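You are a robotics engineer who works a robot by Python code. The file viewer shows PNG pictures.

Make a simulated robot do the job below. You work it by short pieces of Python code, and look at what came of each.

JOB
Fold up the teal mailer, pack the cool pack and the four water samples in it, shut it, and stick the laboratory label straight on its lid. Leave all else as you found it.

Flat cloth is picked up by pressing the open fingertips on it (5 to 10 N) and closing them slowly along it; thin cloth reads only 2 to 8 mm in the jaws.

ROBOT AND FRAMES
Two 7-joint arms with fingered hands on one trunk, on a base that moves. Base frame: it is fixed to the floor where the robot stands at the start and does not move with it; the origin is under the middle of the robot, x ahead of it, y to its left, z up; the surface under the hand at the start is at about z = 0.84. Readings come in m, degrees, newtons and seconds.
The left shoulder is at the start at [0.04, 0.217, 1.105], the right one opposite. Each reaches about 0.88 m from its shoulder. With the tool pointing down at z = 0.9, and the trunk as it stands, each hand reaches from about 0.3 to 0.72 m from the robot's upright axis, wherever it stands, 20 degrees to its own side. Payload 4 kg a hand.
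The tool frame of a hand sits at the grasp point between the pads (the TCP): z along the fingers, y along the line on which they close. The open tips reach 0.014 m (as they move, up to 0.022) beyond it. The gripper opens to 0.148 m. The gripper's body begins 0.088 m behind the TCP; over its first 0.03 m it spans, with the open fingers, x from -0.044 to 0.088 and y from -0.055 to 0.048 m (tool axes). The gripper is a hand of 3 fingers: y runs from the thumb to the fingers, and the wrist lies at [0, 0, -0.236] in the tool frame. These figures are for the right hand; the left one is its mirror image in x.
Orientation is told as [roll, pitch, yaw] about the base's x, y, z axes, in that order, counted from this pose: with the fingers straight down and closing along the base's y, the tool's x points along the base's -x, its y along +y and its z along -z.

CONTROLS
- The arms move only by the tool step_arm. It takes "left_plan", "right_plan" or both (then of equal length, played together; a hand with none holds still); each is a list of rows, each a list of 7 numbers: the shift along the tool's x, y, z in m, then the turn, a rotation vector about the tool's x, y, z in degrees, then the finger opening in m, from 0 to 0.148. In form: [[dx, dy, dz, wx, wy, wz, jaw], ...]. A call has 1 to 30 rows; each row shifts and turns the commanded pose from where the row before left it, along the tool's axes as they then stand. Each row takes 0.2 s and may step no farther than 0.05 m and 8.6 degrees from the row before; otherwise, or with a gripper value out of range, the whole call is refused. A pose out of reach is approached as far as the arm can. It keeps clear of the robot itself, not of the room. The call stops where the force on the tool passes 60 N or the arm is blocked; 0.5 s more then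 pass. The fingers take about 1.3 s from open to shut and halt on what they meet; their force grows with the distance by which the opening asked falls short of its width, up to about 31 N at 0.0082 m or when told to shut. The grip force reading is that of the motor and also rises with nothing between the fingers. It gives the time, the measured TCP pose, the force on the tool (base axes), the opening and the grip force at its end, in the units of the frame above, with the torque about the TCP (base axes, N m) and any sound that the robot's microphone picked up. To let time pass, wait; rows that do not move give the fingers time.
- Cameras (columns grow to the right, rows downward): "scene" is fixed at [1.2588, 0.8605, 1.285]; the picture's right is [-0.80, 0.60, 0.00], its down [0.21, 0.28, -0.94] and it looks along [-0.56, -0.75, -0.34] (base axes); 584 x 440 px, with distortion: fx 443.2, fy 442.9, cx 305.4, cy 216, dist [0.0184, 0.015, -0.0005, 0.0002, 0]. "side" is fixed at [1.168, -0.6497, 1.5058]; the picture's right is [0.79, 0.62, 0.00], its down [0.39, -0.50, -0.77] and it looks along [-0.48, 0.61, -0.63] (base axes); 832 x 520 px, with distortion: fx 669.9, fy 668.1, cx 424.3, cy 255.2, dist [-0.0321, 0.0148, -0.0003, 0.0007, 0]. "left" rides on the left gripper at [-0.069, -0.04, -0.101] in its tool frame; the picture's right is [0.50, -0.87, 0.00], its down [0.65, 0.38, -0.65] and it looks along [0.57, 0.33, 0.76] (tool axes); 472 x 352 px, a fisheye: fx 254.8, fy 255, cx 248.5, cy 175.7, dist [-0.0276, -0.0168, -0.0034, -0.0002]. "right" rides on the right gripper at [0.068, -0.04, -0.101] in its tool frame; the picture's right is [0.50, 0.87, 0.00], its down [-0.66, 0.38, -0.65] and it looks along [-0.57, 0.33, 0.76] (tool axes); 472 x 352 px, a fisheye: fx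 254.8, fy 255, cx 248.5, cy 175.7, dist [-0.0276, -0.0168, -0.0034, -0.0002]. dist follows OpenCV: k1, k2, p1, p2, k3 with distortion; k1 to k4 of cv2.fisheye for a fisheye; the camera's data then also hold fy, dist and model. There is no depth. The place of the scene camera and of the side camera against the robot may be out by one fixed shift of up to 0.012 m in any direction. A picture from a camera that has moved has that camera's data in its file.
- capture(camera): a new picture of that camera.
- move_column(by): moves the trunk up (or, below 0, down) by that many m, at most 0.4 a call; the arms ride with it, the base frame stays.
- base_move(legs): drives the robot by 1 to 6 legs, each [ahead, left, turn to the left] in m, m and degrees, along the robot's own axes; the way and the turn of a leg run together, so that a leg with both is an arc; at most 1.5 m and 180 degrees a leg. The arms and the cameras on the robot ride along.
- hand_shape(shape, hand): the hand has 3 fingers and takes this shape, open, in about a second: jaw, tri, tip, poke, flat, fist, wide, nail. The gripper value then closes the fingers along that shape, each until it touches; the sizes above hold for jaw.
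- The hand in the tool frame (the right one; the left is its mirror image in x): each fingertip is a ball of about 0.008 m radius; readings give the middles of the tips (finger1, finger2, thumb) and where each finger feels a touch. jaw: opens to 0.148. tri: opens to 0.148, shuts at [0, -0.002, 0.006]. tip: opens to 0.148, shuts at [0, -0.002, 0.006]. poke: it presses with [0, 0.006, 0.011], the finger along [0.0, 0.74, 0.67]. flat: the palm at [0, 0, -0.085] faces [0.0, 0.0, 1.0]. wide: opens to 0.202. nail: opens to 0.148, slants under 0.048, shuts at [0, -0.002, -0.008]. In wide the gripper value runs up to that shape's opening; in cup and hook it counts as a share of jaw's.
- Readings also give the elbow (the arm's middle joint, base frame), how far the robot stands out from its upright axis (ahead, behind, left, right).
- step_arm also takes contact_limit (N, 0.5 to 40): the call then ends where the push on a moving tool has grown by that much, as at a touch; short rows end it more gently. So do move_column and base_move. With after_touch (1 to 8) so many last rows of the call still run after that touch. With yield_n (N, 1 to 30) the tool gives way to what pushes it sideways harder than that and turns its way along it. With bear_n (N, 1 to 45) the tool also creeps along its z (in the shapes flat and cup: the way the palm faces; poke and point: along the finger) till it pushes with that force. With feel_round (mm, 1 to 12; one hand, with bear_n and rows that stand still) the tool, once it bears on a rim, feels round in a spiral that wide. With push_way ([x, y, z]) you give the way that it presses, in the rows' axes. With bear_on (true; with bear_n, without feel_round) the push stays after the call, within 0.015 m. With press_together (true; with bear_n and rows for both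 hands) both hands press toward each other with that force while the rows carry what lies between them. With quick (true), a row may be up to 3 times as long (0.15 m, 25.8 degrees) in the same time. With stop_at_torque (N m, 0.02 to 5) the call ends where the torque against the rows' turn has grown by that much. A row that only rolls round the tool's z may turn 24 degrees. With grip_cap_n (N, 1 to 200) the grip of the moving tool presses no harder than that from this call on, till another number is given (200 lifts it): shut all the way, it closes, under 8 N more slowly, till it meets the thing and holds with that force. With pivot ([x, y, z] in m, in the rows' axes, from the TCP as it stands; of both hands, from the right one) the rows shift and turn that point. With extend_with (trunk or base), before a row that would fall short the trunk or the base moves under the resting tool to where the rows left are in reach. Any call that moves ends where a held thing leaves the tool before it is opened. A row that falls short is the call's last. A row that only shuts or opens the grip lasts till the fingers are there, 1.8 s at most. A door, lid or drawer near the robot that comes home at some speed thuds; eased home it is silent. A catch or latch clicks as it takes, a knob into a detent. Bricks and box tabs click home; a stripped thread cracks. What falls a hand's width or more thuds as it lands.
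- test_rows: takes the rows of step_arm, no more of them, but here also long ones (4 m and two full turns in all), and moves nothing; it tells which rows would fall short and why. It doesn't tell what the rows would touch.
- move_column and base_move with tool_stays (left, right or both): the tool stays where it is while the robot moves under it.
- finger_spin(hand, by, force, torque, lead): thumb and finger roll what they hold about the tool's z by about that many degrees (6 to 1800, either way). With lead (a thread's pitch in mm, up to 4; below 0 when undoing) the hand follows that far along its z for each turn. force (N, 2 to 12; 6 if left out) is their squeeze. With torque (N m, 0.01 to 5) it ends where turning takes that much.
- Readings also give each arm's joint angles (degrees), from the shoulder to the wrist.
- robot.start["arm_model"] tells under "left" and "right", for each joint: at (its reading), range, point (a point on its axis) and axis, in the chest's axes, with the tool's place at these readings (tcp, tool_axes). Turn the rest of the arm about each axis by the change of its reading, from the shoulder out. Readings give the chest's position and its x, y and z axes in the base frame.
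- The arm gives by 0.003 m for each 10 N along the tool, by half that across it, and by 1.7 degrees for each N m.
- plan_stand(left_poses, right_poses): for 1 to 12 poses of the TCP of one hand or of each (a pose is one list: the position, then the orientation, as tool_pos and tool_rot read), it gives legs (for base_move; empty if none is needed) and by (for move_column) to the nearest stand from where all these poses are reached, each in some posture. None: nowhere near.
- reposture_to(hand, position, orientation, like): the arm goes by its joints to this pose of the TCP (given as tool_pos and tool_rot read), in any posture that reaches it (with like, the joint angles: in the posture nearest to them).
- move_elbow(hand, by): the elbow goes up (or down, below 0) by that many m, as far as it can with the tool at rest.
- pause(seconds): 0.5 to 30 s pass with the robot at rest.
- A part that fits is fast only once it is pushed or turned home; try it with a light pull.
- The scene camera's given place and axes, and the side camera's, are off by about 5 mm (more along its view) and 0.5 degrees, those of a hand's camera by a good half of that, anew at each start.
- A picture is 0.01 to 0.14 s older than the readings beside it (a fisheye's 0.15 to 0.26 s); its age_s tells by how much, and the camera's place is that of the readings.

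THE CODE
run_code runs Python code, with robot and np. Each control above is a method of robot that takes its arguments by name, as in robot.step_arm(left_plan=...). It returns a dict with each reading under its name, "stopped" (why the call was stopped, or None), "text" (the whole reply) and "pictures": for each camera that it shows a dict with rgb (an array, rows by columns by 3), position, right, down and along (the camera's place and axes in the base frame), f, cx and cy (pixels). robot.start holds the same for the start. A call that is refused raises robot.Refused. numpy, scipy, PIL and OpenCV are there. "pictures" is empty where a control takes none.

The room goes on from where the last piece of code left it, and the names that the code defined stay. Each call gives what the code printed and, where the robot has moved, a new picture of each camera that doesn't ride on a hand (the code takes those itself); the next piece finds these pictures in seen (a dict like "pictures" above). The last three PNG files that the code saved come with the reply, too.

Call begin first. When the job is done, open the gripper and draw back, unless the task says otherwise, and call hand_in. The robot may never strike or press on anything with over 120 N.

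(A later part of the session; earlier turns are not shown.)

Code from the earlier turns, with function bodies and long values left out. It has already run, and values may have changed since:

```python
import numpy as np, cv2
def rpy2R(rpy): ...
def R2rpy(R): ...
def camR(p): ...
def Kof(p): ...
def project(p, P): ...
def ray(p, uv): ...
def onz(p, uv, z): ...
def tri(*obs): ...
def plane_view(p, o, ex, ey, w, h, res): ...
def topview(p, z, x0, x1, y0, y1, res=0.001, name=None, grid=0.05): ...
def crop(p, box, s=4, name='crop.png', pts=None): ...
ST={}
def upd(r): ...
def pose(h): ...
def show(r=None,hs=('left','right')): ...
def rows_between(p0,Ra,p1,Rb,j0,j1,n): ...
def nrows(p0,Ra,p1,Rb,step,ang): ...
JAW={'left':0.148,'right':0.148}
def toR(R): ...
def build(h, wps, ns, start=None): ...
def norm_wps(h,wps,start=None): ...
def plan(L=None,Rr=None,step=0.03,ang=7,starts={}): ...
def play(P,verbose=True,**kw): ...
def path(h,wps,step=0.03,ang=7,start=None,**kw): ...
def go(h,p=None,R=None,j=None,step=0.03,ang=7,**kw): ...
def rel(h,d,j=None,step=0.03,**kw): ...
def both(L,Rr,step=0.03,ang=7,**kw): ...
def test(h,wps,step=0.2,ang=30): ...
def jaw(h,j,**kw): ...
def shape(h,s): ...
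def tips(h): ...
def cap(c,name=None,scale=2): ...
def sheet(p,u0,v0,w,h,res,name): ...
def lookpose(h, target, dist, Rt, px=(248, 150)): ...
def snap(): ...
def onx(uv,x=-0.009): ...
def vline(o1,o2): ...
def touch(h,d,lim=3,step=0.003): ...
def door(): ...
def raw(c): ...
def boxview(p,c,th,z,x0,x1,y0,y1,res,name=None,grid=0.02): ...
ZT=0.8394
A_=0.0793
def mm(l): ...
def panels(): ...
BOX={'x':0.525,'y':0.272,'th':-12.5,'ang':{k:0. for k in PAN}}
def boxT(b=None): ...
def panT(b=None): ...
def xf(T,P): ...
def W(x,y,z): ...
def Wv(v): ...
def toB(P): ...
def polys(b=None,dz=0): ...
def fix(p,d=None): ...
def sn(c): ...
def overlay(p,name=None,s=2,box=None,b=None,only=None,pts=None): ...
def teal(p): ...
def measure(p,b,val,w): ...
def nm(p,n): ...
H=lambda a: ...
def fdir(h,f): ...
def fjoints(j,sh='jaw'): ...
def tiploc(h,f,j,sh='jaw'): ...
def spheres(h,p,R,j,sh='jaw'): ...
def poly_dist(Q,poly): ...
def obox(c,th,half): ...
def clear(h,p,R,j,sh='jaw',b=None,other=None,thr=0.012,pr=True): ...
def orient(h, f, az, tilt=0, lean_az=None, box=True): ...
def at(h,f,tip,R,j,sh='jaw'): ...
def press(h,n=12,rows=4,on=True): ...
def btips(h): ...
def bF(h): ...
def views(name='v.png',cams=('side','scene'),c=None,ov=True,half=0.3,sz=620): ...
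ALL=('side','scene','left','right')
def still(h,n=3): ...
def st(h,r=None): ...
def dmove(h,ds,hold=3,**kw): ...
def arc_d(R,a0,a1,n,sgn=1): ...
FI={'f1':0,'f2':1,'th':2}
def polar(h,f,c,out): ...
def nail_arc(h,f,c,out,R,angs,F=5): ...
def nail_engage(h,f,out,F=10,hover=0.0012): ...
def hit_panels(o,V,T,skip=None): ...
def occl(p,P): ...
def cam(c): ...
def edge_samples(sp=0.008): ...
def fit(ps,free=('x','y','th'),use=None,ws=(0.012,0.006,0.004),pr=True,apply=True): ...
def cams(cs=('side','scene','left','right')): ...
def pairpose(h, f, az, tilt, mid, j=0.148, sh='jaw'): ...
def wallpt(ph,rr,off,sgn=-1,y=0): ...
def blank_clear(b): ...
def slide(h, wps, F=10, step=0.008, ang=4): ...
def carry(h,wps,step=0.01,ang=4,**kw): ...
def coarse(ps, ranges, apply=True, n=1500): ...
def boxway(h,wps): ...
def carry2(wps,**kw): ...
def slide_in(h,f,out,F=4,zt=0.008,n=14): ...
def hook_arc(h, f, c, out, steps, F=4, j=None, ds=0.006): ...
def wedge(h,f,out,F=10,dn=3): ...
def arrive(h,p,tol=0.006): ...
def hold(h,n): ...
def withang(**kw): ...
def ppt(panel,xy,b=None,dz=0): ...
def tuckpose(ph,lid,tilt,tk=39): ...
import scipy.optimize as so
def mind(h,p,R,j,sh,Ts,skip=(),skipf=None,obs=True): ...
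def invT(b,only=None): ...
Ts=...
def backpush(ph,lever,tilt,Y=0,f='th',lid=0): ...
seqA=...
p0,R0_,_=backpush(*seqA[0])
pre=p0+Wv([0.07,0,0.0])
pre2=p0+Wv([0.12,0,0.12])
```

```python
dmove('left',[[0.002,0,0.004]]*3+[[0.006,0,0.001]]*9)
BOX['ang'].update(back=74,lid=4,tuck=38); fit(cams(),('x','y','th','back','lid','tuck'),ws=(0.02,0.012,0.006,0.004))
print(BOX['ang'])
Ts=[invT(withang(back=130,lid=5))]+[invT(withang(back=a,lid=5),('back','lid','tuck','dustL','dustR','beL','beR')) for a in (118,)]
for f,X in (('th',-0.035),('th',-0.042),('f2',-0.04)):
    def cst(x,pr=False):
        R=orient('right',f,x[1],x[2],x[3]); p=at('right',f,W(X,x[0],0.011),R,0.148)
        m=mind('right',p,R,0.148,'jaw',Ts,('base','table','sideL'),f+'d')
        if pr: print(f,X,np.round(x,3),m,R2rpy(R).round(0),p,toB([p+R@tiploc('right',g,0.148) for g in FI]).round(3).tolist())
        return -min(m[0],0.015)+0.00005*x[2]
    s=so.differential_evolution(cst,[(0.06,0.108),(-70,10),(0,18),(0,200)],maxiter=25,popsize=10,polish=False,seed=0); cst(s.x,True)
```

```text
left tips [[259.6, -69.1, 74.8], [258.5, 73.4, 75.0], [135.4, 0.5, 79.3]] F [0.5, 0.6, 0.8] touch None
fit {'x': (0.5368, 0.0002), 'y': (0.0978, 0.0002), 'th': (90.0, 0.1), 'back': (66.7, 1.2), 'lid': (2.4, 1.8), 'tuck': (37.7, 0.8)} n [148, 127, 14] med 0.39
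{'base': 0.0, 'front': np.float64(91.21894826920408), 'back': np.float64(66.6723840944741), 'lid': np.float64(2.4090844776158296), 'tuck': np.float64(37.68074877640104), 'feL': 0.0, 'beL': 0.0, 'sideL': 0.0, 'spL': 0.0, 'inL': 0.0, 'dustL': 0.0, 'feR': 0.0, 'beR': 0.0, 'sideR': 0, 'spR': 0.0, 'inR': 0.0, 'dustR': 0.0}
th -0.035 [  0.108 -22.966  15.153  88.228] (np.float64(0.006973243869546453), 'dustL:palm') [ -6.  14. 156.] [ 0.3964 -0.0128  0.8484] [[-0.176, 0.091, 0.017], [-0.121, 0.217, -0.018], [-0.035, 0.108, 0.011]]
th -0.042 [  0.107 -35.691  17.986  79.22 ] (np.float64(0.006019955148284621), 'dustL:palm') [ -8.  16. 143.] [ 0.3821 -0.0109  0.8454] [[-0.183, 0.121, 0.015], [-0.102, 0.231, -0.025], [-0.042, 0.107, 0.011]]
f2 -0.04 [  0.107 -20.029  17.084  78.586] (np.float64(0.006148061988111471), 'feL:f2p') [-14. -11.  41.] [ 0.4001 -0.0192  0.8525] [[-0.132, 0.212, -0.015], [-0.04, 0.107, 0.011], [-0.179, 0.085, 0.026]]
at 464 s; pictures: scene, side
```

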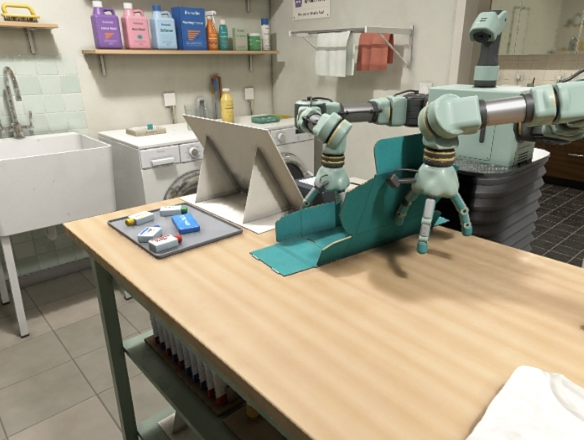

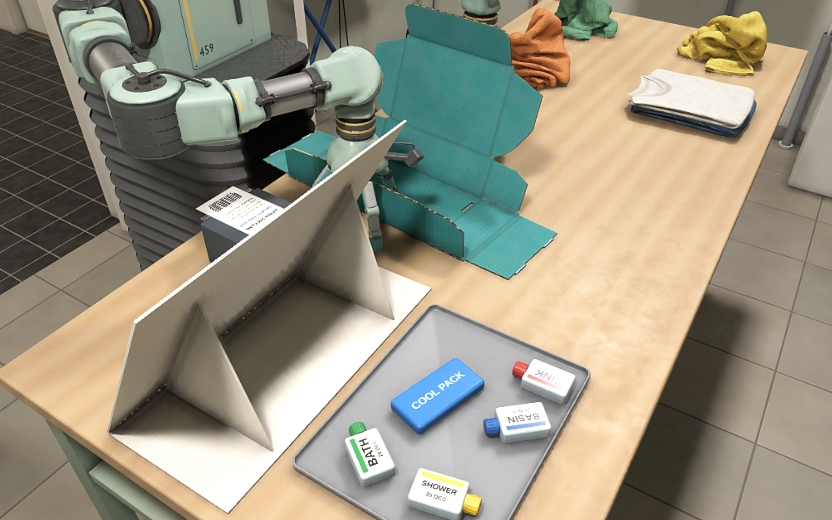

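```python
RH=orient('right','th',-23,15,88); pH=at('right','th',W(-0.035,0.104,0.015),RH,0.148)
for b_ in (BOX,withang(back=133,lid=4)): clear('right',pH,RH,0.148,b=b_)
for dz in (0.03,0.06,0.1): clear('right',pH+[0,0,dz],RH,0.148)
r=rel('right',[0,0,0.095],verbose=False)
test('right',[(pH+[0,0,0.11],RH),(pH,RH)])
path('right',[(pH+[0,0,0.11],RH),(pH+[0,0,0.01],RH)],step=0.02); go('right',pH); arrive('right',pH); hold('right',18)
fit(cams(),('x','y','th'))
seqB=[(66,0.059,14,0.09),(80,0.059,8,0.09),(90,0.059,3,0.09),(105,0.059,0,0.09),(118,0.059,0,0.09),(126,0.059,0,0.09),(132,0.059,0,0.09)]
for s in seqB:
    p_,R_,b_=backpush(*s); print(s,np.round(p_,3),end=''); clear('left',p_,R_,0.148,b=b_)
views(half=0.33,cams=ALL,c=W(0.0,0,0.1))
```

```text
clear base:3(thd) front:12(thp) feL:10(thp) table:6(thd)
  clear base:3(thd) front:12(thp) lid:0(cam) tuck:-4(cam) feL:10(thp) dustL:-4(palm) table:6(thd)
  clear 
  clear 
  clear 
right test: every row is in reach
right fingertips at the last pose, as now bent (base frame): [[0.449, -0.077, 0.86], [0.323, -0.021, 0.825], [0.432, 0.063, 0.854]]
   right_touch [None, [-0.066, 0.0381, 0.0068], None]
right pos [0.4003, -0.0119, 0.8616] rot [-5.3, 13.8, 156.4] F [-0.1, -0.8, 0.5] w 0.1467 g 0.1
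   right_touch [None, [-0.0668, 0.0375, 0.0074], None]
right pos [0.4016, -0.0125, 0.8549] rot [-5.3, 13.8, 156.4] F [-0.2, 0.4, 0.1] w 0.1467 g 0.1
right tips [[-175.2, 82.8, 9.2], [-119.6, 211.5, -23.7], [-32.4, 100.1, 9.2]] F [-3.3, 8.6, 14.5] touch [None, [-119.6, 206.4, -23.7], [-27.3, 98.5, 3.9]]
fit {'x': (0.5382, 0.0002), 'y': (0.0976, 0.0001), 'th': (90.3, 0.0)} n [153, 111, 32] med 0.39
(66, 0.059, 14, 0.09) [0.447 0.29  0.877]  clear back:-2(thd) lid:-4(thm) dustL:11(thm)
(80, 0.059, 8, 0.09) [0.447 0.278 0.892]  clear back:-1(thd) lid:-1(thm)
(90, 0.059, 3, 0.09) [0.447 0.268 0.902]  clear back:-1(thd) lid:0(thm)
(105, 0.059, 0, 0.09) [0.447 0.252 0.906]  clear back:-1(thd) lid:3(thd)
(118, 0.059, 0, 0.09) [0.447 0.239 0.903]  clear back:-1(thd) lid:5(thd)
(126, 0.059, 0, 0.09) [0.447 0.231 0.9  ]  clear back:-1(thd) lid:6(thd)
(132, 0.059, 0, 0.09) [0.448 0.226 0.897]  clear back:-1(thd) lid:6(thd)
at 472 s; pictures: scene, side, v.png
```

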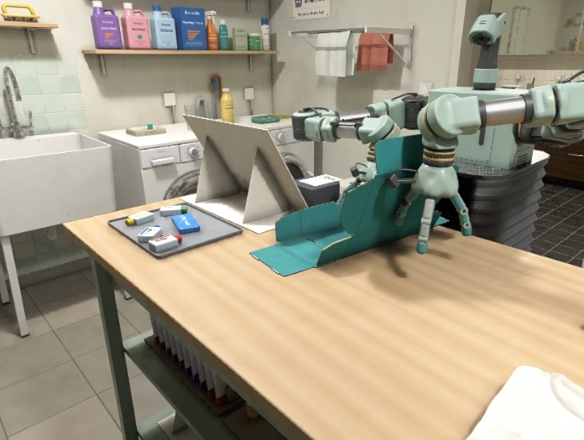

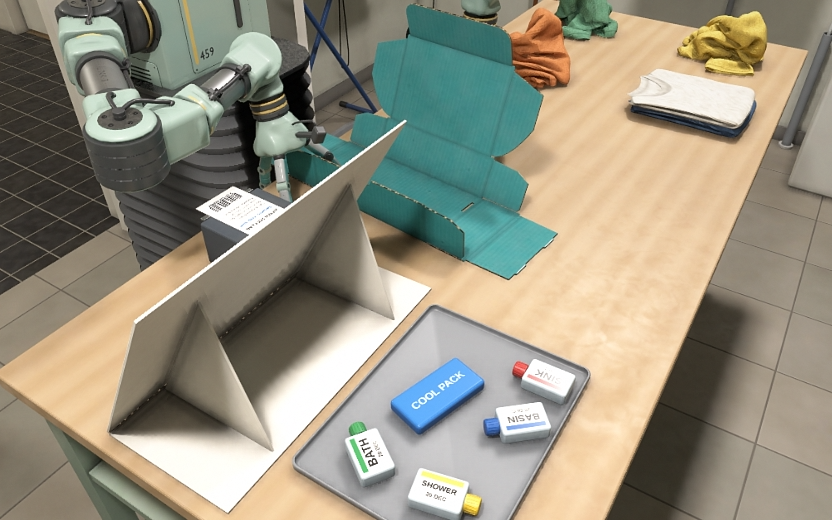

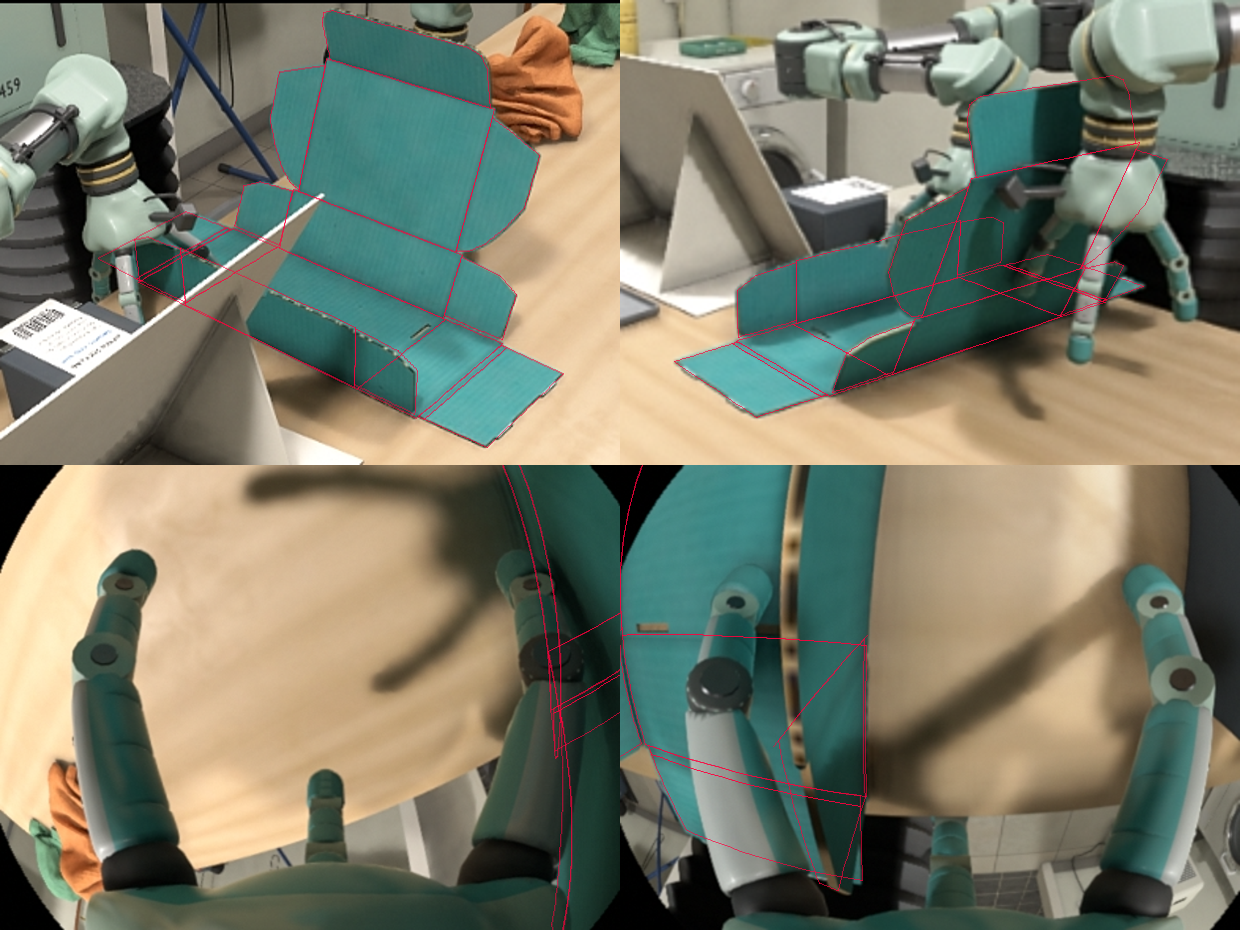

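```python
p0,R0_,_=backpush(*seqB[0])
path('left',[(pose('left')[0]+Wv([0.02,0,0]),),(p0+Wv([0.03,0,0]),R0_)],step=0.02)
for s in seqB:
    r=path('left',[backpush(*s)[:2]],step=0.006,ang=3,verbose=False); st('left',r)
    if np.linalg.norm(ST['left_contact_force'])>14: break
BOX['ang'].update(back=s[0],lid=3); fit(cams(),('x','y','th','back','lid','tuck'),ws=(0.02,0.012,0.006,0.004))
views('a.png',half=0.33,cams=('side','scene'),c=W(0.0,0,0.1))
path('left',[backpush(*s)[:2] for s in [(120,0.059,0,0.09),(105,0.059,0,0.09),(90,0.059,3,0.09),(78,0.059,6,0.09)]],step=0.008,verbose=False); dmove('left',[[0.008,0,0]]*3)
BOX['ang'].update(back=88,lid=4,tuck=38); fit(cams(),('x','y','th','back','lid','tuck','front'),ws=(0.02,0.012,0.006,0.004))
views(half=0.33,cams=('side','scene'),c=W(0.0,0,0.1))
```

```text
right_touch [None, [-0.0676, 0.0399, 0.0068], [-0.0032, -0.0868, 0.0108]]
left pos [0.4475, 0.3186, 0.8769] rot [-14.0, -0.1, 0.4] F [0.3, -0.9, 0.8] w 0.1475 g 0.0
left tips [[231.3, 19.1, 23.8], [230.6, 161.6, 23.7], [110.9, 88.9, 53.3]] F [0.1, -0.5, -0.4] touch [None, None, [112.4, 89.9, 75.5]]
left tips [[221.4, 20.0, 37.3], [220.7, 162.5, 37.0], [99.8, 91.1, 53.6]] F [0.7, 0.2, -0.7] touch [None, None, [93.2, 92.2, 56.0]]
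left tips [[211.9, 19.7, 55.8], [211.7, 162.2, 55.2], [89.6, 90.5, 63.1]] F [1.2, -1.4, -0.3] touch [None, None, [81.6, 91.1, 62.2]]
left tips [[196.6, 16.8, 62.9], [197.2, 159.3, 62.2], [75.5, 88.3, 63.3]] F [1.9, -0.5, 0.1] touch [None, None, [67.4, 89.9, 57.7]]
left tips [[183.0, 19.3, 58.3], [181.7, 161.8, 57.9], [59.7, 89.0, 57.7]] F [3.7, -0.1, -0.3] touch [None, None, [53.4, 92.6, 51.4]]
left tips [[176.0, 19.7, 54.2], [175.4, 162.2, 54.3], [53.0, 90.0, 54.9]] F [4.5, -0.9, 0.8] touch [None, None, [46.8, 91.2, 48.6]]
left tips [[170.7, 20.2, 51.9], [170.6, 162.7, 51.5], [47.9, 91.0, 51.5]] F [5.2, 0.4, 2.1] touch [None, None, [40.9, 93.2, 46.0]]
fit {'x': (0.5375, 0.0003), 'y': (0.0972, 0.0001), 'th': (90.2, 0.1), 'back': (126.8, 0.2), 'lid': (15.7, 0.3), 'tuck': (28.0, 0.3)} n [144, 178, 34, 30] med 0.29
left tips [[248.3, 18.7, 43.7], [247.9, 161.2, 43.1], [126.0, 89.2, 55.7]] F [-0.2, 0.9, 0.6] touch None
fit {'x': (0.537, 0.0002), 'y': (0.0972, 0.0001), 'th': (90.3, 0.1), 'back': (93.4, 0.4), 'lid': (2.7, 0.6), 'tuck': (37.1, 0.5), 'front': (89.8, 0.8)} n [157, 181, 3, 31] med 0.39
at 486 s; pictures: scene, side, a.png, v.png
```

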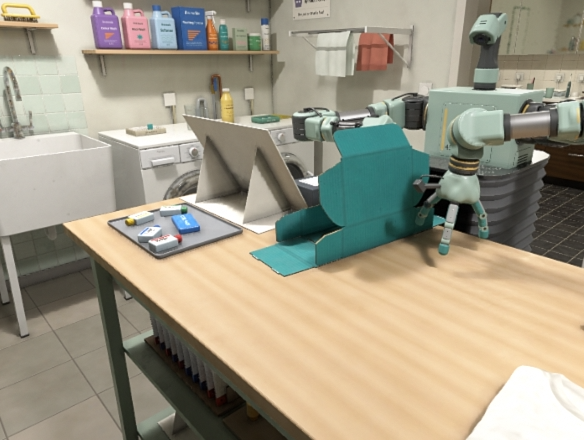

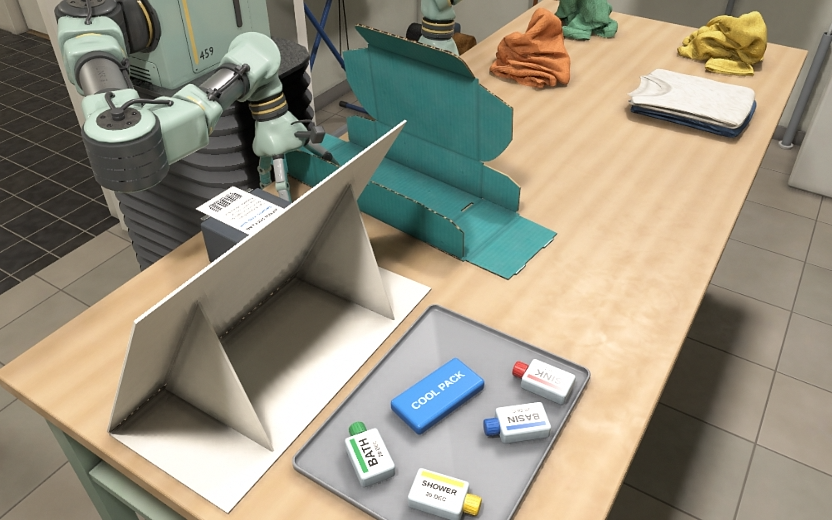

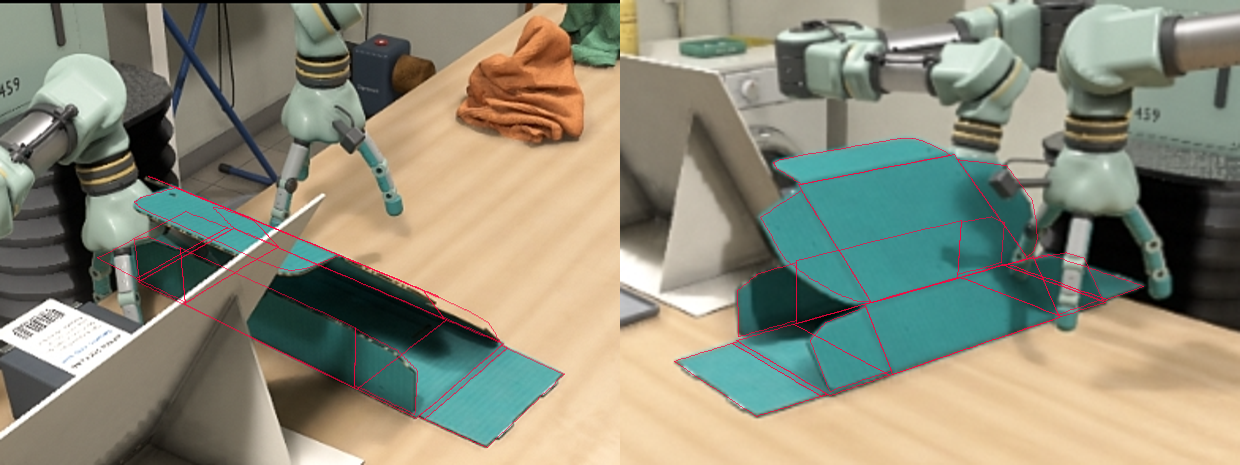

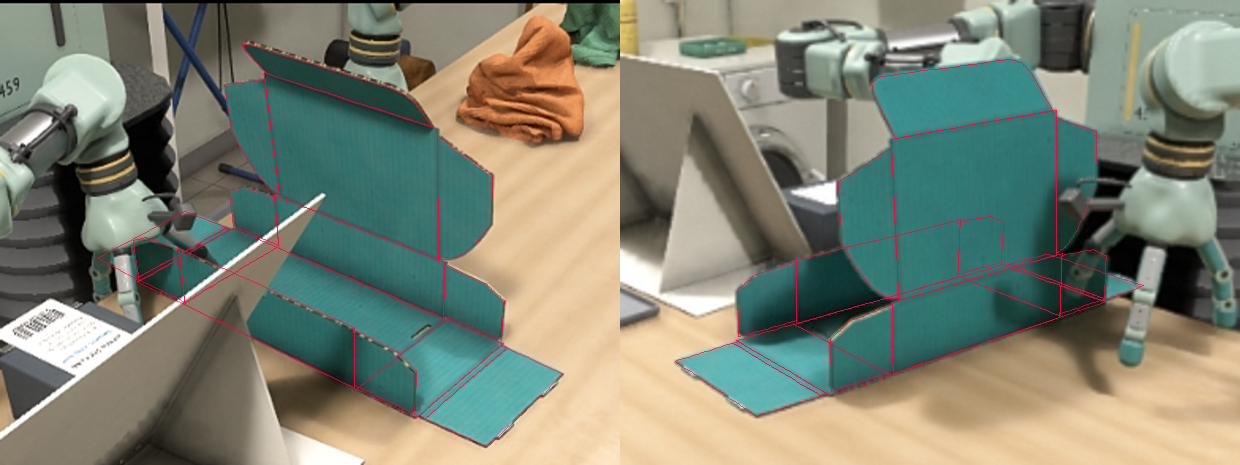

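```python
def tuckpose(ph,lid,tilt,tk=38,Y=0):
    b=withang(back=ph,lid=lid,tuck=tk); R=orient('left','th',180,tilt,0); return ppt('tuck',(0.355,Y),b)-R@[0,0,0.006],R,b
A=BOX['ang']; p_,R_,b_=tuckpose(A['back'],A['lid'],-26,A['tuck'],0.03); pre=p_-R_@[0,0,0.05]
clear('left',p_,R_,0.05); clear('left',pre,R_,0.05)
q1=pose('left')[0]+Wv([0.04,0,0]); q2=q1.copy(); q2[2]=ZT+0.33
test('left',[(q1,),(q2,),(pre,R_),(p_,R_)])
path('left',[(q1,None,0.05),(q2,),(pre+[0,0,0.02],R_),(pre,R_)]); arrive('left',pre)
go('left',p_,step=0.012); r=jaw('left',0.0,grip_cap_n=12); st('left',r)
for s in [(85,-3,-18,37,0.03),(76,-9,-10,36,0.03)]:
    r=path('left',[tuckpose(*s)[:2]],step=0.012,ang=4,verbose=False); st('left',r)
A.update(back=76,lid=-9); fit(cams(),('x','y','th','back','lid','tuck'),ws=(0.02,0.012,0.006,0.004))
r=path('left',[tuckpose(87,1,-18,37,0.03)[:2]],step=0.012,ang=4,verbose=False); st('left',r)
jaw('left',0.06)
BOX['ang'].update(back=88,lid=2); fit(cams(),('x','y','th','back','lid','tuck'),ws=(0.02,0.012,0.006,0.004))
```

```text
clear tuck:5(f1d)
  clear 
left test: left hand would fall short: row 5 (row 5: the arm would meet the robot's body; short by 0.021 m and 3.0 degrees; another posture of the arm reaches the last pose; with extend_with the robot looks for a place from which the rows are in reach)
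left fingertips at the last pose, as now bent (base frame): [[0.578, 0.159, 1.12], [0.436, 0.158, 1.12], [0.507, 0.048, 1.067]]
   right_touch [None, [-0.066, 0.0379, 0.0069], [-0.0031, -0.0867, 0.0106]]
left pos [0.5009, 0.1252, 1.1731] rot [22.2, -0.2, 0.3] F [0.3, 0.3, 0.2] w 0.0504 g 0.1
Traceback (most recent call last):
  File "code57", line 8, in <module>
    path('left',[(q1,None,0.05),(q2,),(pre+[0,0,0.02],R_),(pre,R_)]); arrive('left',pre)
                                                                      ~~~~~~^^^^^^^^^^^^
  File "code43", line 4, in arrive
    if e>tol: raise RuntimeError('%s hand is %.3f m off its target'%(h,e))
              ^^^^^^^^^^^^^^^^^^^^^^^^^^^^^^^^^^^^^^^^^^^^^^^^^^^^^^^^^^^^
RuntimeError: left hand is 0.035 m off its target
at 492 s; pictures: scene, side
```

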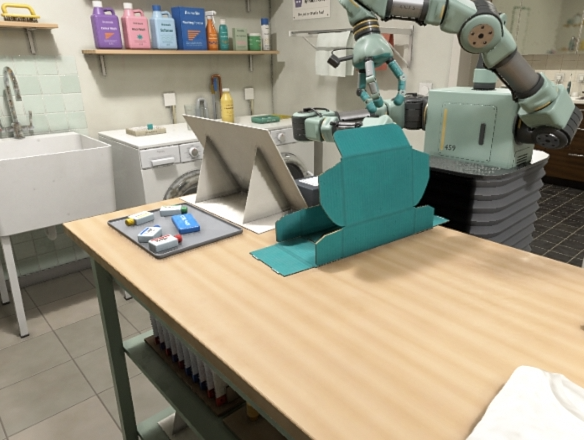

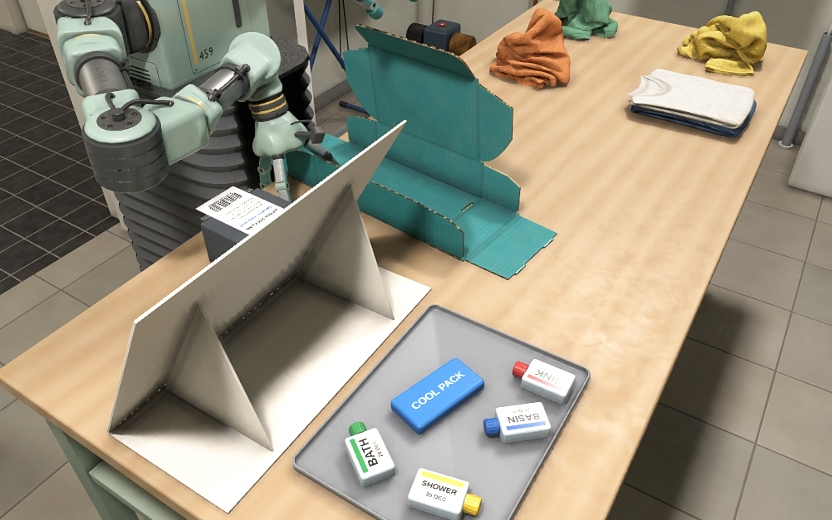

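```python
print(ST['left_elbow'],ST['left_joint angles'])
r=upd(robot.move_elbow(hand='left',by=0.15)); print(r['stopped'],ST['left_elbow'],ST['left_joint angles'],door()); show(r)
p_,R_,b_=tuckpose(A['back'],A['lid'],-20,A['tuck'],0.03); pre=p_-R_@[0,0,0.05]
clear('left',p_,R_,0.05)
test('left',[(pre,R_),(p_,R_)])
```

```text
[0.2827, 0.2052, 1.3339] [136.6, -16.0, -125.5, 43.6, -100.9, 143.5, -109.9]
None [0.2827, 0.2052, 1.3339] [136.6, -16.0, -125.5, 43.6, -100.9, 143.5, -109.9] 0.144
   right_touch [None, [-0.0669, 0.0376, 0.0071], [-0.0033, -0.0871, 0.0112]]
left pos [0.501, 0.1252, 1.173] rot [22.2, -0.2, 0.3] F [0.7, -1.1, 0.3] w 0.0504 g 0.1
right pos [0.4021, -0.013, 0.8443] rot [-8.0, 13.3, 155.7] F [-12.9, -2.0, 14.8] w 0.1477 g 0.0
  clear tuck:5(f1d)
left test: every row is in reach
left fingertips at the last pose, as now bent (base frame): [[0.535, 0.138, 1.107], [0.477, 0.137, 1.107], [0.506, 0.091, 1.09]]
at 493 s; pictures: scene, side
```

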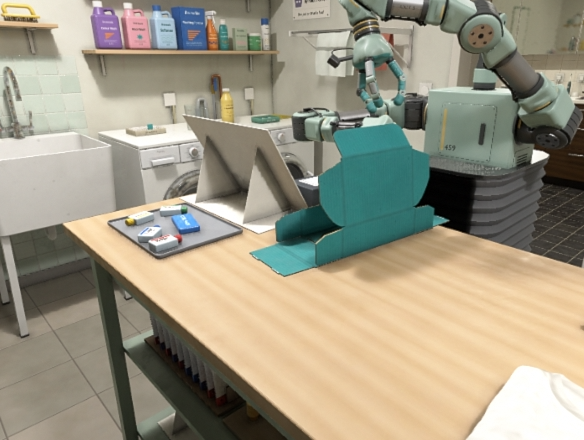

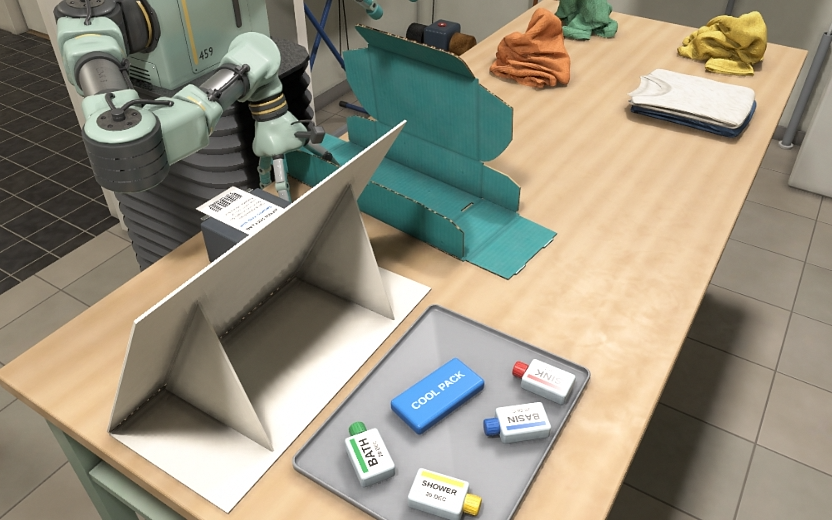

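```python
def hold(h,n):
    way=[float(x) for x in pose(h)[1].T@[0,0,-1.]]
    for i in range(2):
        r=upd(robot.step_arm(**{h+'_plan':[[0,0,0,0,0,0,JAW[h]]]*8},bear_n=n,bear_on=True,push_way=way)); st(h,r)
        if ST[h+'_contact_force'][2]>0.7*n: return
    raise RuntimeError('hold failed')
r=rel('right',[-0.006,0,0.014],verbose=False)
RH=orient('right','th',-23,11,88); pH=at('right','th',W(-0.03,0.108,0.014),RH,0.148); clear('right',pH,RH,0.148)
go('right',pH,RH); hold('right',16)
fit(cams(),('x','y','th','back','lid'))
A=BOX['ang']; p_,R_,b_=tuckpose(A['back'],A['lid'],-20,A['tuck'],0.03); pre=p_-R_@[0,0,0.05]
go('left',pre,R_); go('left',p_,step=0.012); arrive('left',p_); r=jaw('left',0.0,grip_cap_n=12); st('left',r)
for s in [(85,-3,-14,37,0.03),(76,-9,-8,36,0.03)]:
    r=path('left',[tuckpose(*s)[:2]],step=0.012,ang=4,verbose=False); st('left',r)
BOX['ang'].update(back=76,lid=-9); fit(cams(),('x','y','th','back','lid','tuck'),ws=(0.02,0.012,0.006,0.004))
r=path('left',[tuckpose(87,1,-16,37,0.03)[:2]],step=0.012,ang=4,verbose=False); st('left',r)
jaw('left',0.07)
BOX['ang'].update(back=88,lid=2); fit(cams(),('x','y','th','back','lid','tuck'),ws=(0.02,0.012,0.006,0.004)); st('left',still('left'))
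```

```text
clear base:2(thd) sideL:10(thd) table:5(thd)
   right_touch [None, [-0.0609, 0.0375, 0.0079], [-0.0012, -0.0801, 0.0139]]
right pos [0.3974, -0.0091, 0.8517] rot [-3.4, 10.4, 157.2] F [-6.9, -1.7, -1.9] w 0.1473 g 0.1
right tips [[-169.8, 87.5, 10.5], [-114.1, 214.4, -16.3], [-28.2, 105.6, 9.6]] F [-3.9, 5.1, 14.6] touch [None, [-113.4, 207.8, -15.5], [-23.4, 105.6, 4.7]]
fit {'x': (0.5374, 0.0002), 'y': (0.0978, 0.0001), 'th': (90.2, 0.1), 'back': (92.7, 0.4), 'lid': (3.2, 0.5)} n [165, 214, 37, 33] med 0.43
   right_touch [None, [-0.0645, 0.0372, 0.0079], [-0.0028, -0.0871, 0.0119]]
left pos [0.5074, 0.1053, 1.154] rot [20.0, 0.1, -0.1] F [-0.3, -0.4, -0.1] w 0.0504 g 0.0
   right_touch [None, None, [-0.0038, -0.0863, 0.011]]
left pos [0.5073, 0.1233, 1.1074] rot [20.0, 0.1, -0.1] F [-0.9, 0.1, 0.4] w 0.0504 g 0.1
   left_touch [[-0.0109, 0.002, 0.0153], [0.0089, 0.0006, 0.0155], [0.0001, -0.0073, 0.0042]]
   right_touch [None, None, [-0.0037, -0.0866, 0.0125]]
left pos [0.5066, 0.1235, 1.1089] rot [20.1, 0.1, -0.2] F [-0.7, -0.3, 1.5] w 0.0026 g 0.0
left tips [[33.3, 21.1, 265.9], [34.4, 39.3, 263.7], [17.2, 30.8, 258.2]] F [-0.3, 0.7, 1.5] touch [[32.8, 19.8, 255.8], [31.7, 39.7, 255.2], [20.4, 30.9, 263.0]]
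left tips [[87.0, 25.5, 270.8], [88.9, 35.0, 269.3], [73.1, 30.6, 266.9]] F [0.2, -0.2, 2.8] touch [None, None, [77.3, 31.0, 268.9]]
left tips [[149.3, 22.9, 262.5], [149.3, 32.9, 261.3], [135.6, 28.3, 261.1]] F [0.6, 0.8, 1.1] touch [None, None, [140.9, 28.5, 260.9]]
fit {'x': (0.5375, 0.0002), 'y': (0.0979, 0.0001), 'th': (90.2, 0.0), 'back': (70.0, 0.6), 'lid': (1.1, 0.9), 'tuck': (37.6, 0.8)} n [153, 186, 58, 34] med 0.4
left tips [[64.6, 25.1, 270.7], [65.4, 36.3, 270.7], [50.8, 32.5, 265.5]] F [0.8, -3.0, 4.3] touch [None, None, [54.7, 32.2, 267.5]]
   right_touch [None, None, [-0.0023, -0.0874, 0.012]]
left pos [0.5044, 0.1568, 1.1142] rot [16.1, -0.4, -0.2] F [0.3, 1.4, -0.3] w 0.0693 g 0.1
fit {'x': (0.5377, 0.0002), 'y': (0.0981, 0.0001), 'th': (90.2, 0.0), 'back': (87.8, 0.5), 'lid': (4.0, 0.8), 'tuck': (34.4, 0.6)} n [149, 210, 24, 33] med 0.38
left tips [[80.3, -3.9, 274.7], [80.4, 69.7, 275.0], [18.8, 32.6, 256.5]] F [0.2, -0.0, -0.2] touch None
at 508 s; pictures: scene, side
```

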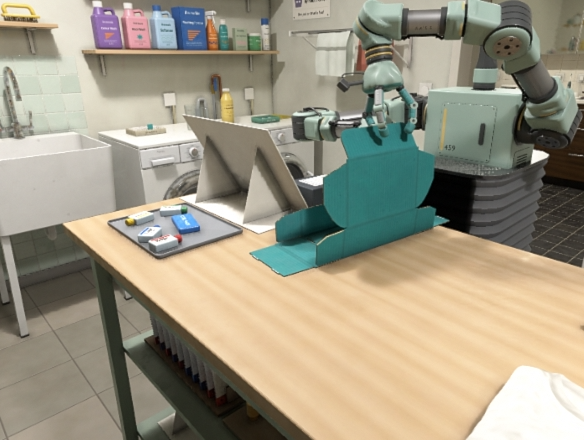

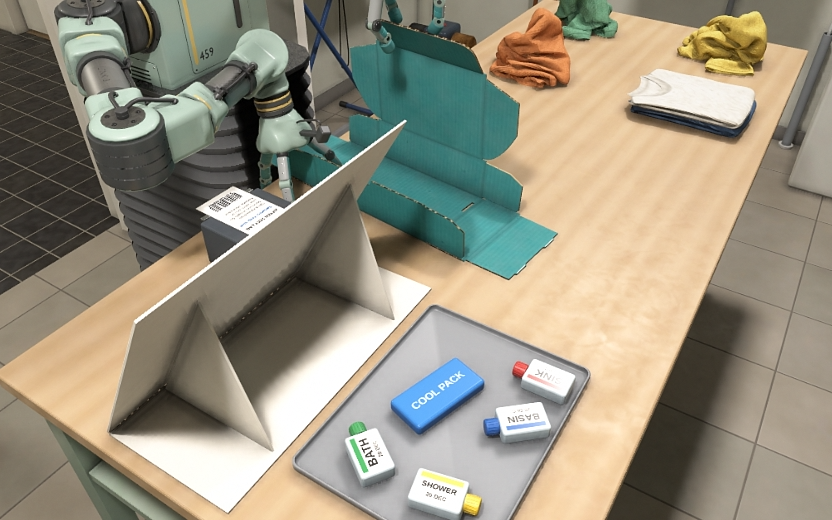

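```python
A=BOX['ang']; p_,R_,b_=tuckpose(A['back'],A['lid'],-16,A['tuck'],0.03)
go('left',p_,R_); r=jaw('left',0.0,grip_cap_n=12); st('left',r)
for s in [(78,0,-10,36,0.03),(66,0,-3,36,0.03)]:
    r=path('left',[tuckpose(*s)[:2]],step=0.012,ang=4,verbose=False); st('left',r)
BOX['ang'].update(back=66,lid=0); fit(cams(),('x','y','th','back','lid','tuck'),ws=(0.02,0.012,0.006,0.004))
r=path('left',[tuckpose(74,2,-8,36,0.03)[:2],tuckpose(83,3,-14,36,0.03)[:2]],step=0.012,ang=4,verbose=False); st('left',r)
jaw('left',0.07); p_,R_=pose('left'); go('left',p_-R_@[0,0,0.05]+[0,0.02,0])
BOX['ang'].update(back=84,lid=3); fit(cams(),('x','y','th','back','lid','tuck','front'),ws=(0.02,0.012,0.006,0.004))
```

```text
right_touch [None, None, [-0.0028, -0.0864, 0.0114]]
left pos [0.5085, 0.1433, 1.1109] rot [15.6, 0.2, 0.3] F [-0.6, 0.4, -0.2] w 0.0696 g 0.0
   left_touch [[-0.0053, 0.0006, 0.013], None, [-0.0005, -0.0076, 0.0041]]
   right_touch [None, None, [-0.0033, -0.0875, 0.0117]]
left pos [0.5096, 0.1449, 1.1114] rot [15.7, 0.2, 0.3] F [-0.2, -0.6, 2.3] w 0.0012 g 9.8
left tips [[52.1, 20.7, 266.5], [53.4, 33.5, 265.8], [35.1, 27.7, 261.8]] F [-0.6, 0.2, 2.3] touch [[51.0, 22.6, 259.6], None, [40.7, 27.4, 266.0]]
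left tips [[109.4, 25.0, 270.5], [110.0, 34.7, 268.9], [94.6, 30.6, 267.8]] F [-0.5, -2.2, 2.3] touch [None, None, [99.6, 31.5, 268.6]]
left tips [[165.9, 24.3, 257.6], [166.3, 34.0, 255.9], [150.8, 29.8, 256.7]] F [-0.1, -2.6, 1.0] touch [None, None, [156.0, 29.4, 258.0]]
fit {'x': (0.5368, 0.0002), 'y': (0.0984, 0.0001), 'th': (90.4, 0.1), 'back': (63.5, 0.6), 'lid': (6.4, 0.9), 'tuck': (32.2, 0.7)} n [153, 182, 56, 34] med 0.39
left tips [[74.7, 24.2, 273.3], [75.4, 33.9, 271.8], [60.1, 29.9, 269.6]] F [1.0, -2.1, 3.0] touch [None, None, [64.9, 29.7, 271.5]]
   right_touch [None, None, [-0.0046, -0.087, 0.0108]]
left pos [0.5061, 0.1684, 1.114] rot [13.8, 0.3, 0.0] F [0.6, 0.2, -0.1] w 0.069 g 0.0
   right_touch [None, None, [-0.004, -0.0863, 0.0112]]
left pos [0.5064, 0.176, 1.1629] rot [13.8, 0.3, 0.0] F [0.1, -0.3, 0.5] w 0.0694 g 0.0
fit {'x': (0.5377, 0.0002), 'y': (0.0986, 0.0001), 'th': (90.3, 0.0), 'back': (87.1, 0.5), 'lid': (1.4, 0.7), 'tuck': (35.2, 0.4), 'front': (89.6, 0.3)} n [175, 203, 64, 35] med 0.34
at 519 s; pictures: scene, side
```

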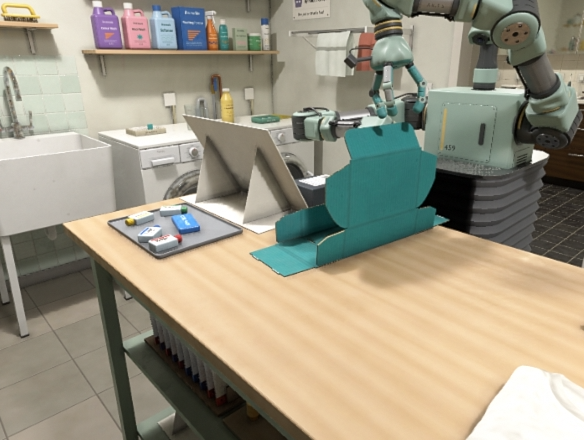

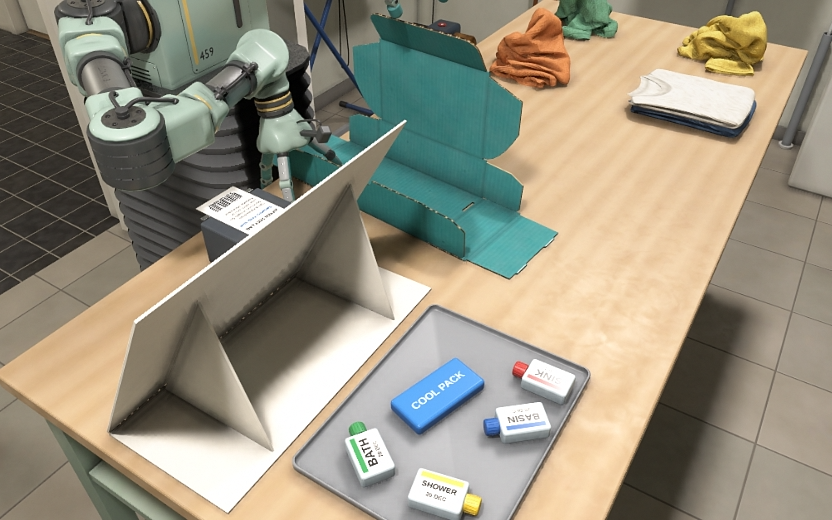

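```python
path('left',[([0.48,0.36,1.17],[0,0,0],0.148),([0.45,0.50,1.08],[0,0,0])]); print(door())
r=rel('right',[0,0,0.1],verbose=False)
RH=orient('right','th',0); pH=W(-A_,-0.025,0.05); clear('right',pH,RH,0.05,thr=0.03)
path('right',[(pH+[0,0,0.06],RH,0.05)],ang=8); go('right',pH,step=0.015); arrive('right',pH)
r=jaw('right',0.0,grip_cap_n=28); st('right',r)
WP=[(0.537,0.16,75),(0.535,0.21,55),(0.525,0.245,32),(0.50,0.265,7.5)]
for w in WP:
    carry('right',[w],verbose=False); th0=BOX['th']; ps=cams(('side','scene')); coarse(ps,{'x':.025,'y':.025,'th':15}); fit(ps); print(w,blank_clear(BOX))
    if abs(BOX['th']-th0)>15: break
views(half=0.36,cams=ALL)
```

```text
right_touch [None, [-0.0651, 0.0386, 0.008], [-0.0039, -0.087, 0.0104]]
left pos [0.4485, 0.5004, 1.0796] rot [0.0, -0.2, 0.0] F [0.7, -0.6, -0.4] w 0.1475 g 0.1
0.118
  clear front:6(f1d)
right pos [0.5644, 0.0198, 0.9478] rot [-0.1, 0.0, -179.4] F [-0.6, 0.1, 0.0] w 0.0597 g 2.5
right pos [0.5621, 0.0198, 0.8897] rot [-0.1, 0.1, -179.4] F [-0.7, -1.3, -0.4] w 0.0505 g 0.0
   right_touch [None, None, [0.0001, -0.0037, 0.0056]]
right pos [0.5624, 0.0201, 0.8895] rot [-0.2, 0.3, -179.4] F [-0.6, 0.3, -0.1] w 0.004 g 28.1
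right tips [[-82.3, -28.6, 45.1], [-82.6, -17.3, 46.6], [-69.8, -24.0, 45.2]] F [0.3, 0.6, -0.1] touch [None, None, [-75.0, -24.3, 44.5]]
coarse {'x': 0.534, 'y': 0.167, 'th': 74.01}
fit {'x': (0.5355, 0.0002), 'y': (0.1657, 0.0002), 'th': (74.4, 0.1)} n [171, 173] med 0.67
(0.537, 0.16, 75)  xmin 0.252
coarse {'x': 0.533, 'y': 0.212, 'th': 56.465}
fit {'x': (0.5334, 0.0002), 'y': (0.2108, 0.0002), 'th': (56.8, 0.0)} n [167, 216] med 0.59
(0.535, 0.21, 55)  xmin 0.264
coarse {'x': 0.525, 'y': 0.246, 'th': 31.146}
fit {'x': (0.5273, 0.0002), 'y': (0.2469, 0.0002), 'th': (30.8, 0.0)} n [251, 216] med 0.8
(0.525, 0.245, 32) ebase:53 xmin 0.324
coarse {'x': 0.497, 'y': 0.264, 'th': 9.181}
fit {'x': (0.4984, 0.0003), 'y': (0.2644, 0.0002), 'th': (8.9, 0.1)} n [100, 126] med 1.21
(0.5, 0.265, 7.5)  xmin 0.384
at 539 s; pictures: scene, side, v.png
```

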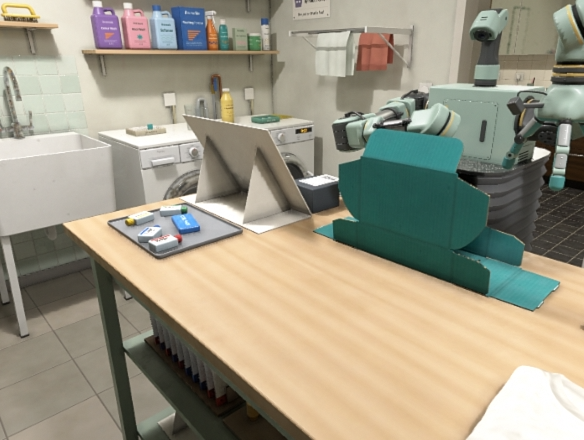

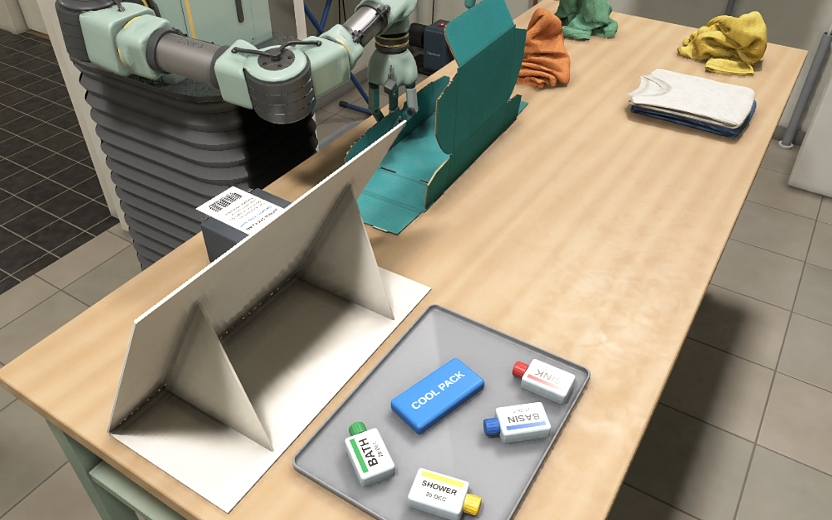

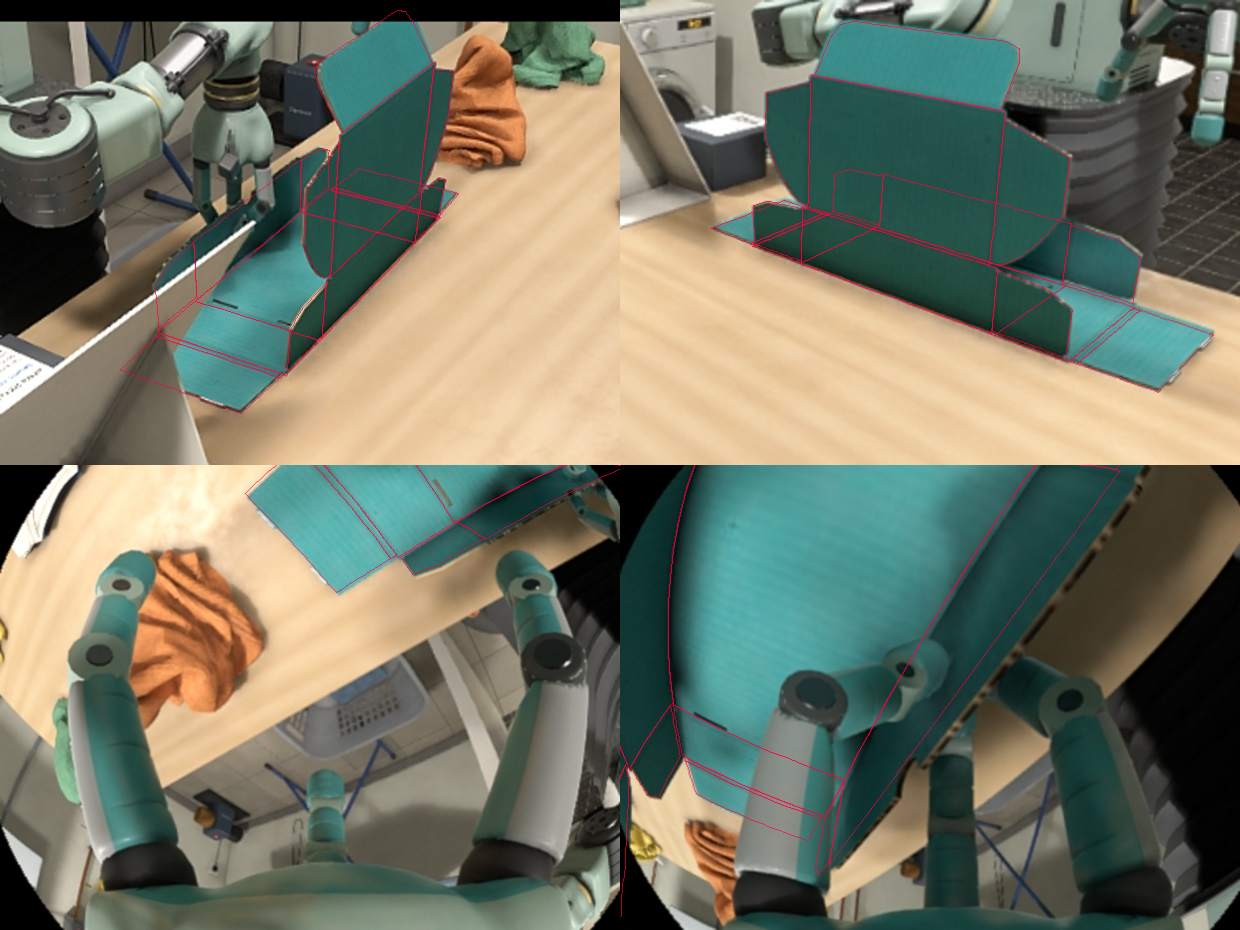

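```python
jaw('right',0.04); r=rel('right',[0,0,0.06],verbose=False); go('right',W(-0.06,-0.2,0.13),None,0.148)
fit(cams(),('x','y','th','back','lid','front'))
RL=orient('left','th',15); pL=W(-0.014,0.055,0.021); clear('left',pL,RL,0.06,thr=0.03); 
for dz in (0.05,0.1): clear('left',pL+Wv([-0.015,0,dz]),RL,0.06,thr=0.02)
path('left',[(W(-0.05,0.15,0.16),RL,0.06),(pL+Wv([-0.015,0,0.09]),),(pL+Wv([0,0,0.03]),),(pL,)],step=0.02); arrive('left',pL); hold('left',18); print(door())
def earpose(h,s,w,e,f='th',L=0.056,z=0.034,daz=0):
    k=('fe' if w<0 else 'be')+('L' if s>0 else 'R'); b=withang(**{k:e})
    q=ppt(k,(w*(A_+z),s*(0.12+L)),b,-0.0098); R=orient(h,f,-s*90+daz)
    return at(h,f,q,R,0.148),R,b
for w,f,daz in ((-1,'f2',0),(1,'f2',15)):
    for e in (-15,0,30,60,90,110,128):
        p_,R_,b_=earpose('right',-1,w,e,f,daz=daz); print(w,e,R2rpy(R_).round(0),end=''); clear('right',p_,R_,0.148,b=b_,thr=0.015)
```

```text
right pos [0.4174, 0.223, 0.8893] rot [0.3, 0.4, 97.9] F [1.5, -0.5, 0.1] w 0.039 g 0.0
right pos [0.4686, 0.0568, 0.9666] rot [0.2, 0.1, 97.9] F [1.1, 0.1, 1.3] w 0.1336 g 0.0
fit {'x': (0.4973, 0.0001), 'y': (0.2646, 0.0002), 'th': (9.0, 0.0), 'back': (88.0, 0.6), 'lid': (-0.5, 0.8), 'front': (88.3, 0.2)} n [168, 160, 55, 79] med 0.44
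  clear base:3(f1d) front:11(f1p) back:23(thp) lid:24(thp) tuck:14(wrist) feL:19(f1p) table:6(f1d)
  clear front:10(f1m)
  clear 
left pos [0.4741, 0.3164, 0.8609] rot [0.2, 0.0, 114.3] F [0.8, 0.4, 0.2] w 0.0592 g 0.0
left tips [[-41.1, 80.8, 12.1], [-23.6, 17.0, 12.2], [22.4, 63.4, 11.8]] F [-1.4, 2.4, 17.8] touch [[-42.3, 79.2, 3.3], [-22.0, 16.3, 3.9], [25.3, 64.1, 2.4]]
0.138
-1 -15 [ 0.  0. 69.]  clear feR:-4(f2m)
-1 0 [ 0.  0. 69.]  clear feR:-3(f2m)
-1 30 [ 0.  0. 69.]  clear feR:-2(f2m)
-1 60 [ 0.  0. 69.]  clear feR:-1(f2m)
-1 90 [ 0.  0. 69.]  clear feR:-1(f2m)
-1 110 [ 0.  0. 69.]  clear feR:-1(f2m)
-1 128 [ 0.  0. 69.]  clear feR:-1(f2m)
1 -15 [ 0.  0. 84.]  clear beR:-3(f2m)
1 0 [ 0.  0. 84.]  clear beR:-2(f2m)
1 30 [ 0.  0. 84.]  clear beR:-2(f2m) easel:6(cam)
1 60 [ 0.  0. 84.]  clear beR:-1(f2m) easel:14(cam)
1 90 [ 0.  0. 84.]  clear beR:-1(f2m) dustR:2(palm)
1 110 [ 0.  0. 84.]  clear beR:-1(f2m) dustR:-8(palm)
1 128 [ 0.  0. 84.]  clear tuck:12(wrist) beR:-1(f2m) dustR:-14(palm)
at 552 s; pictures: scene, side
```

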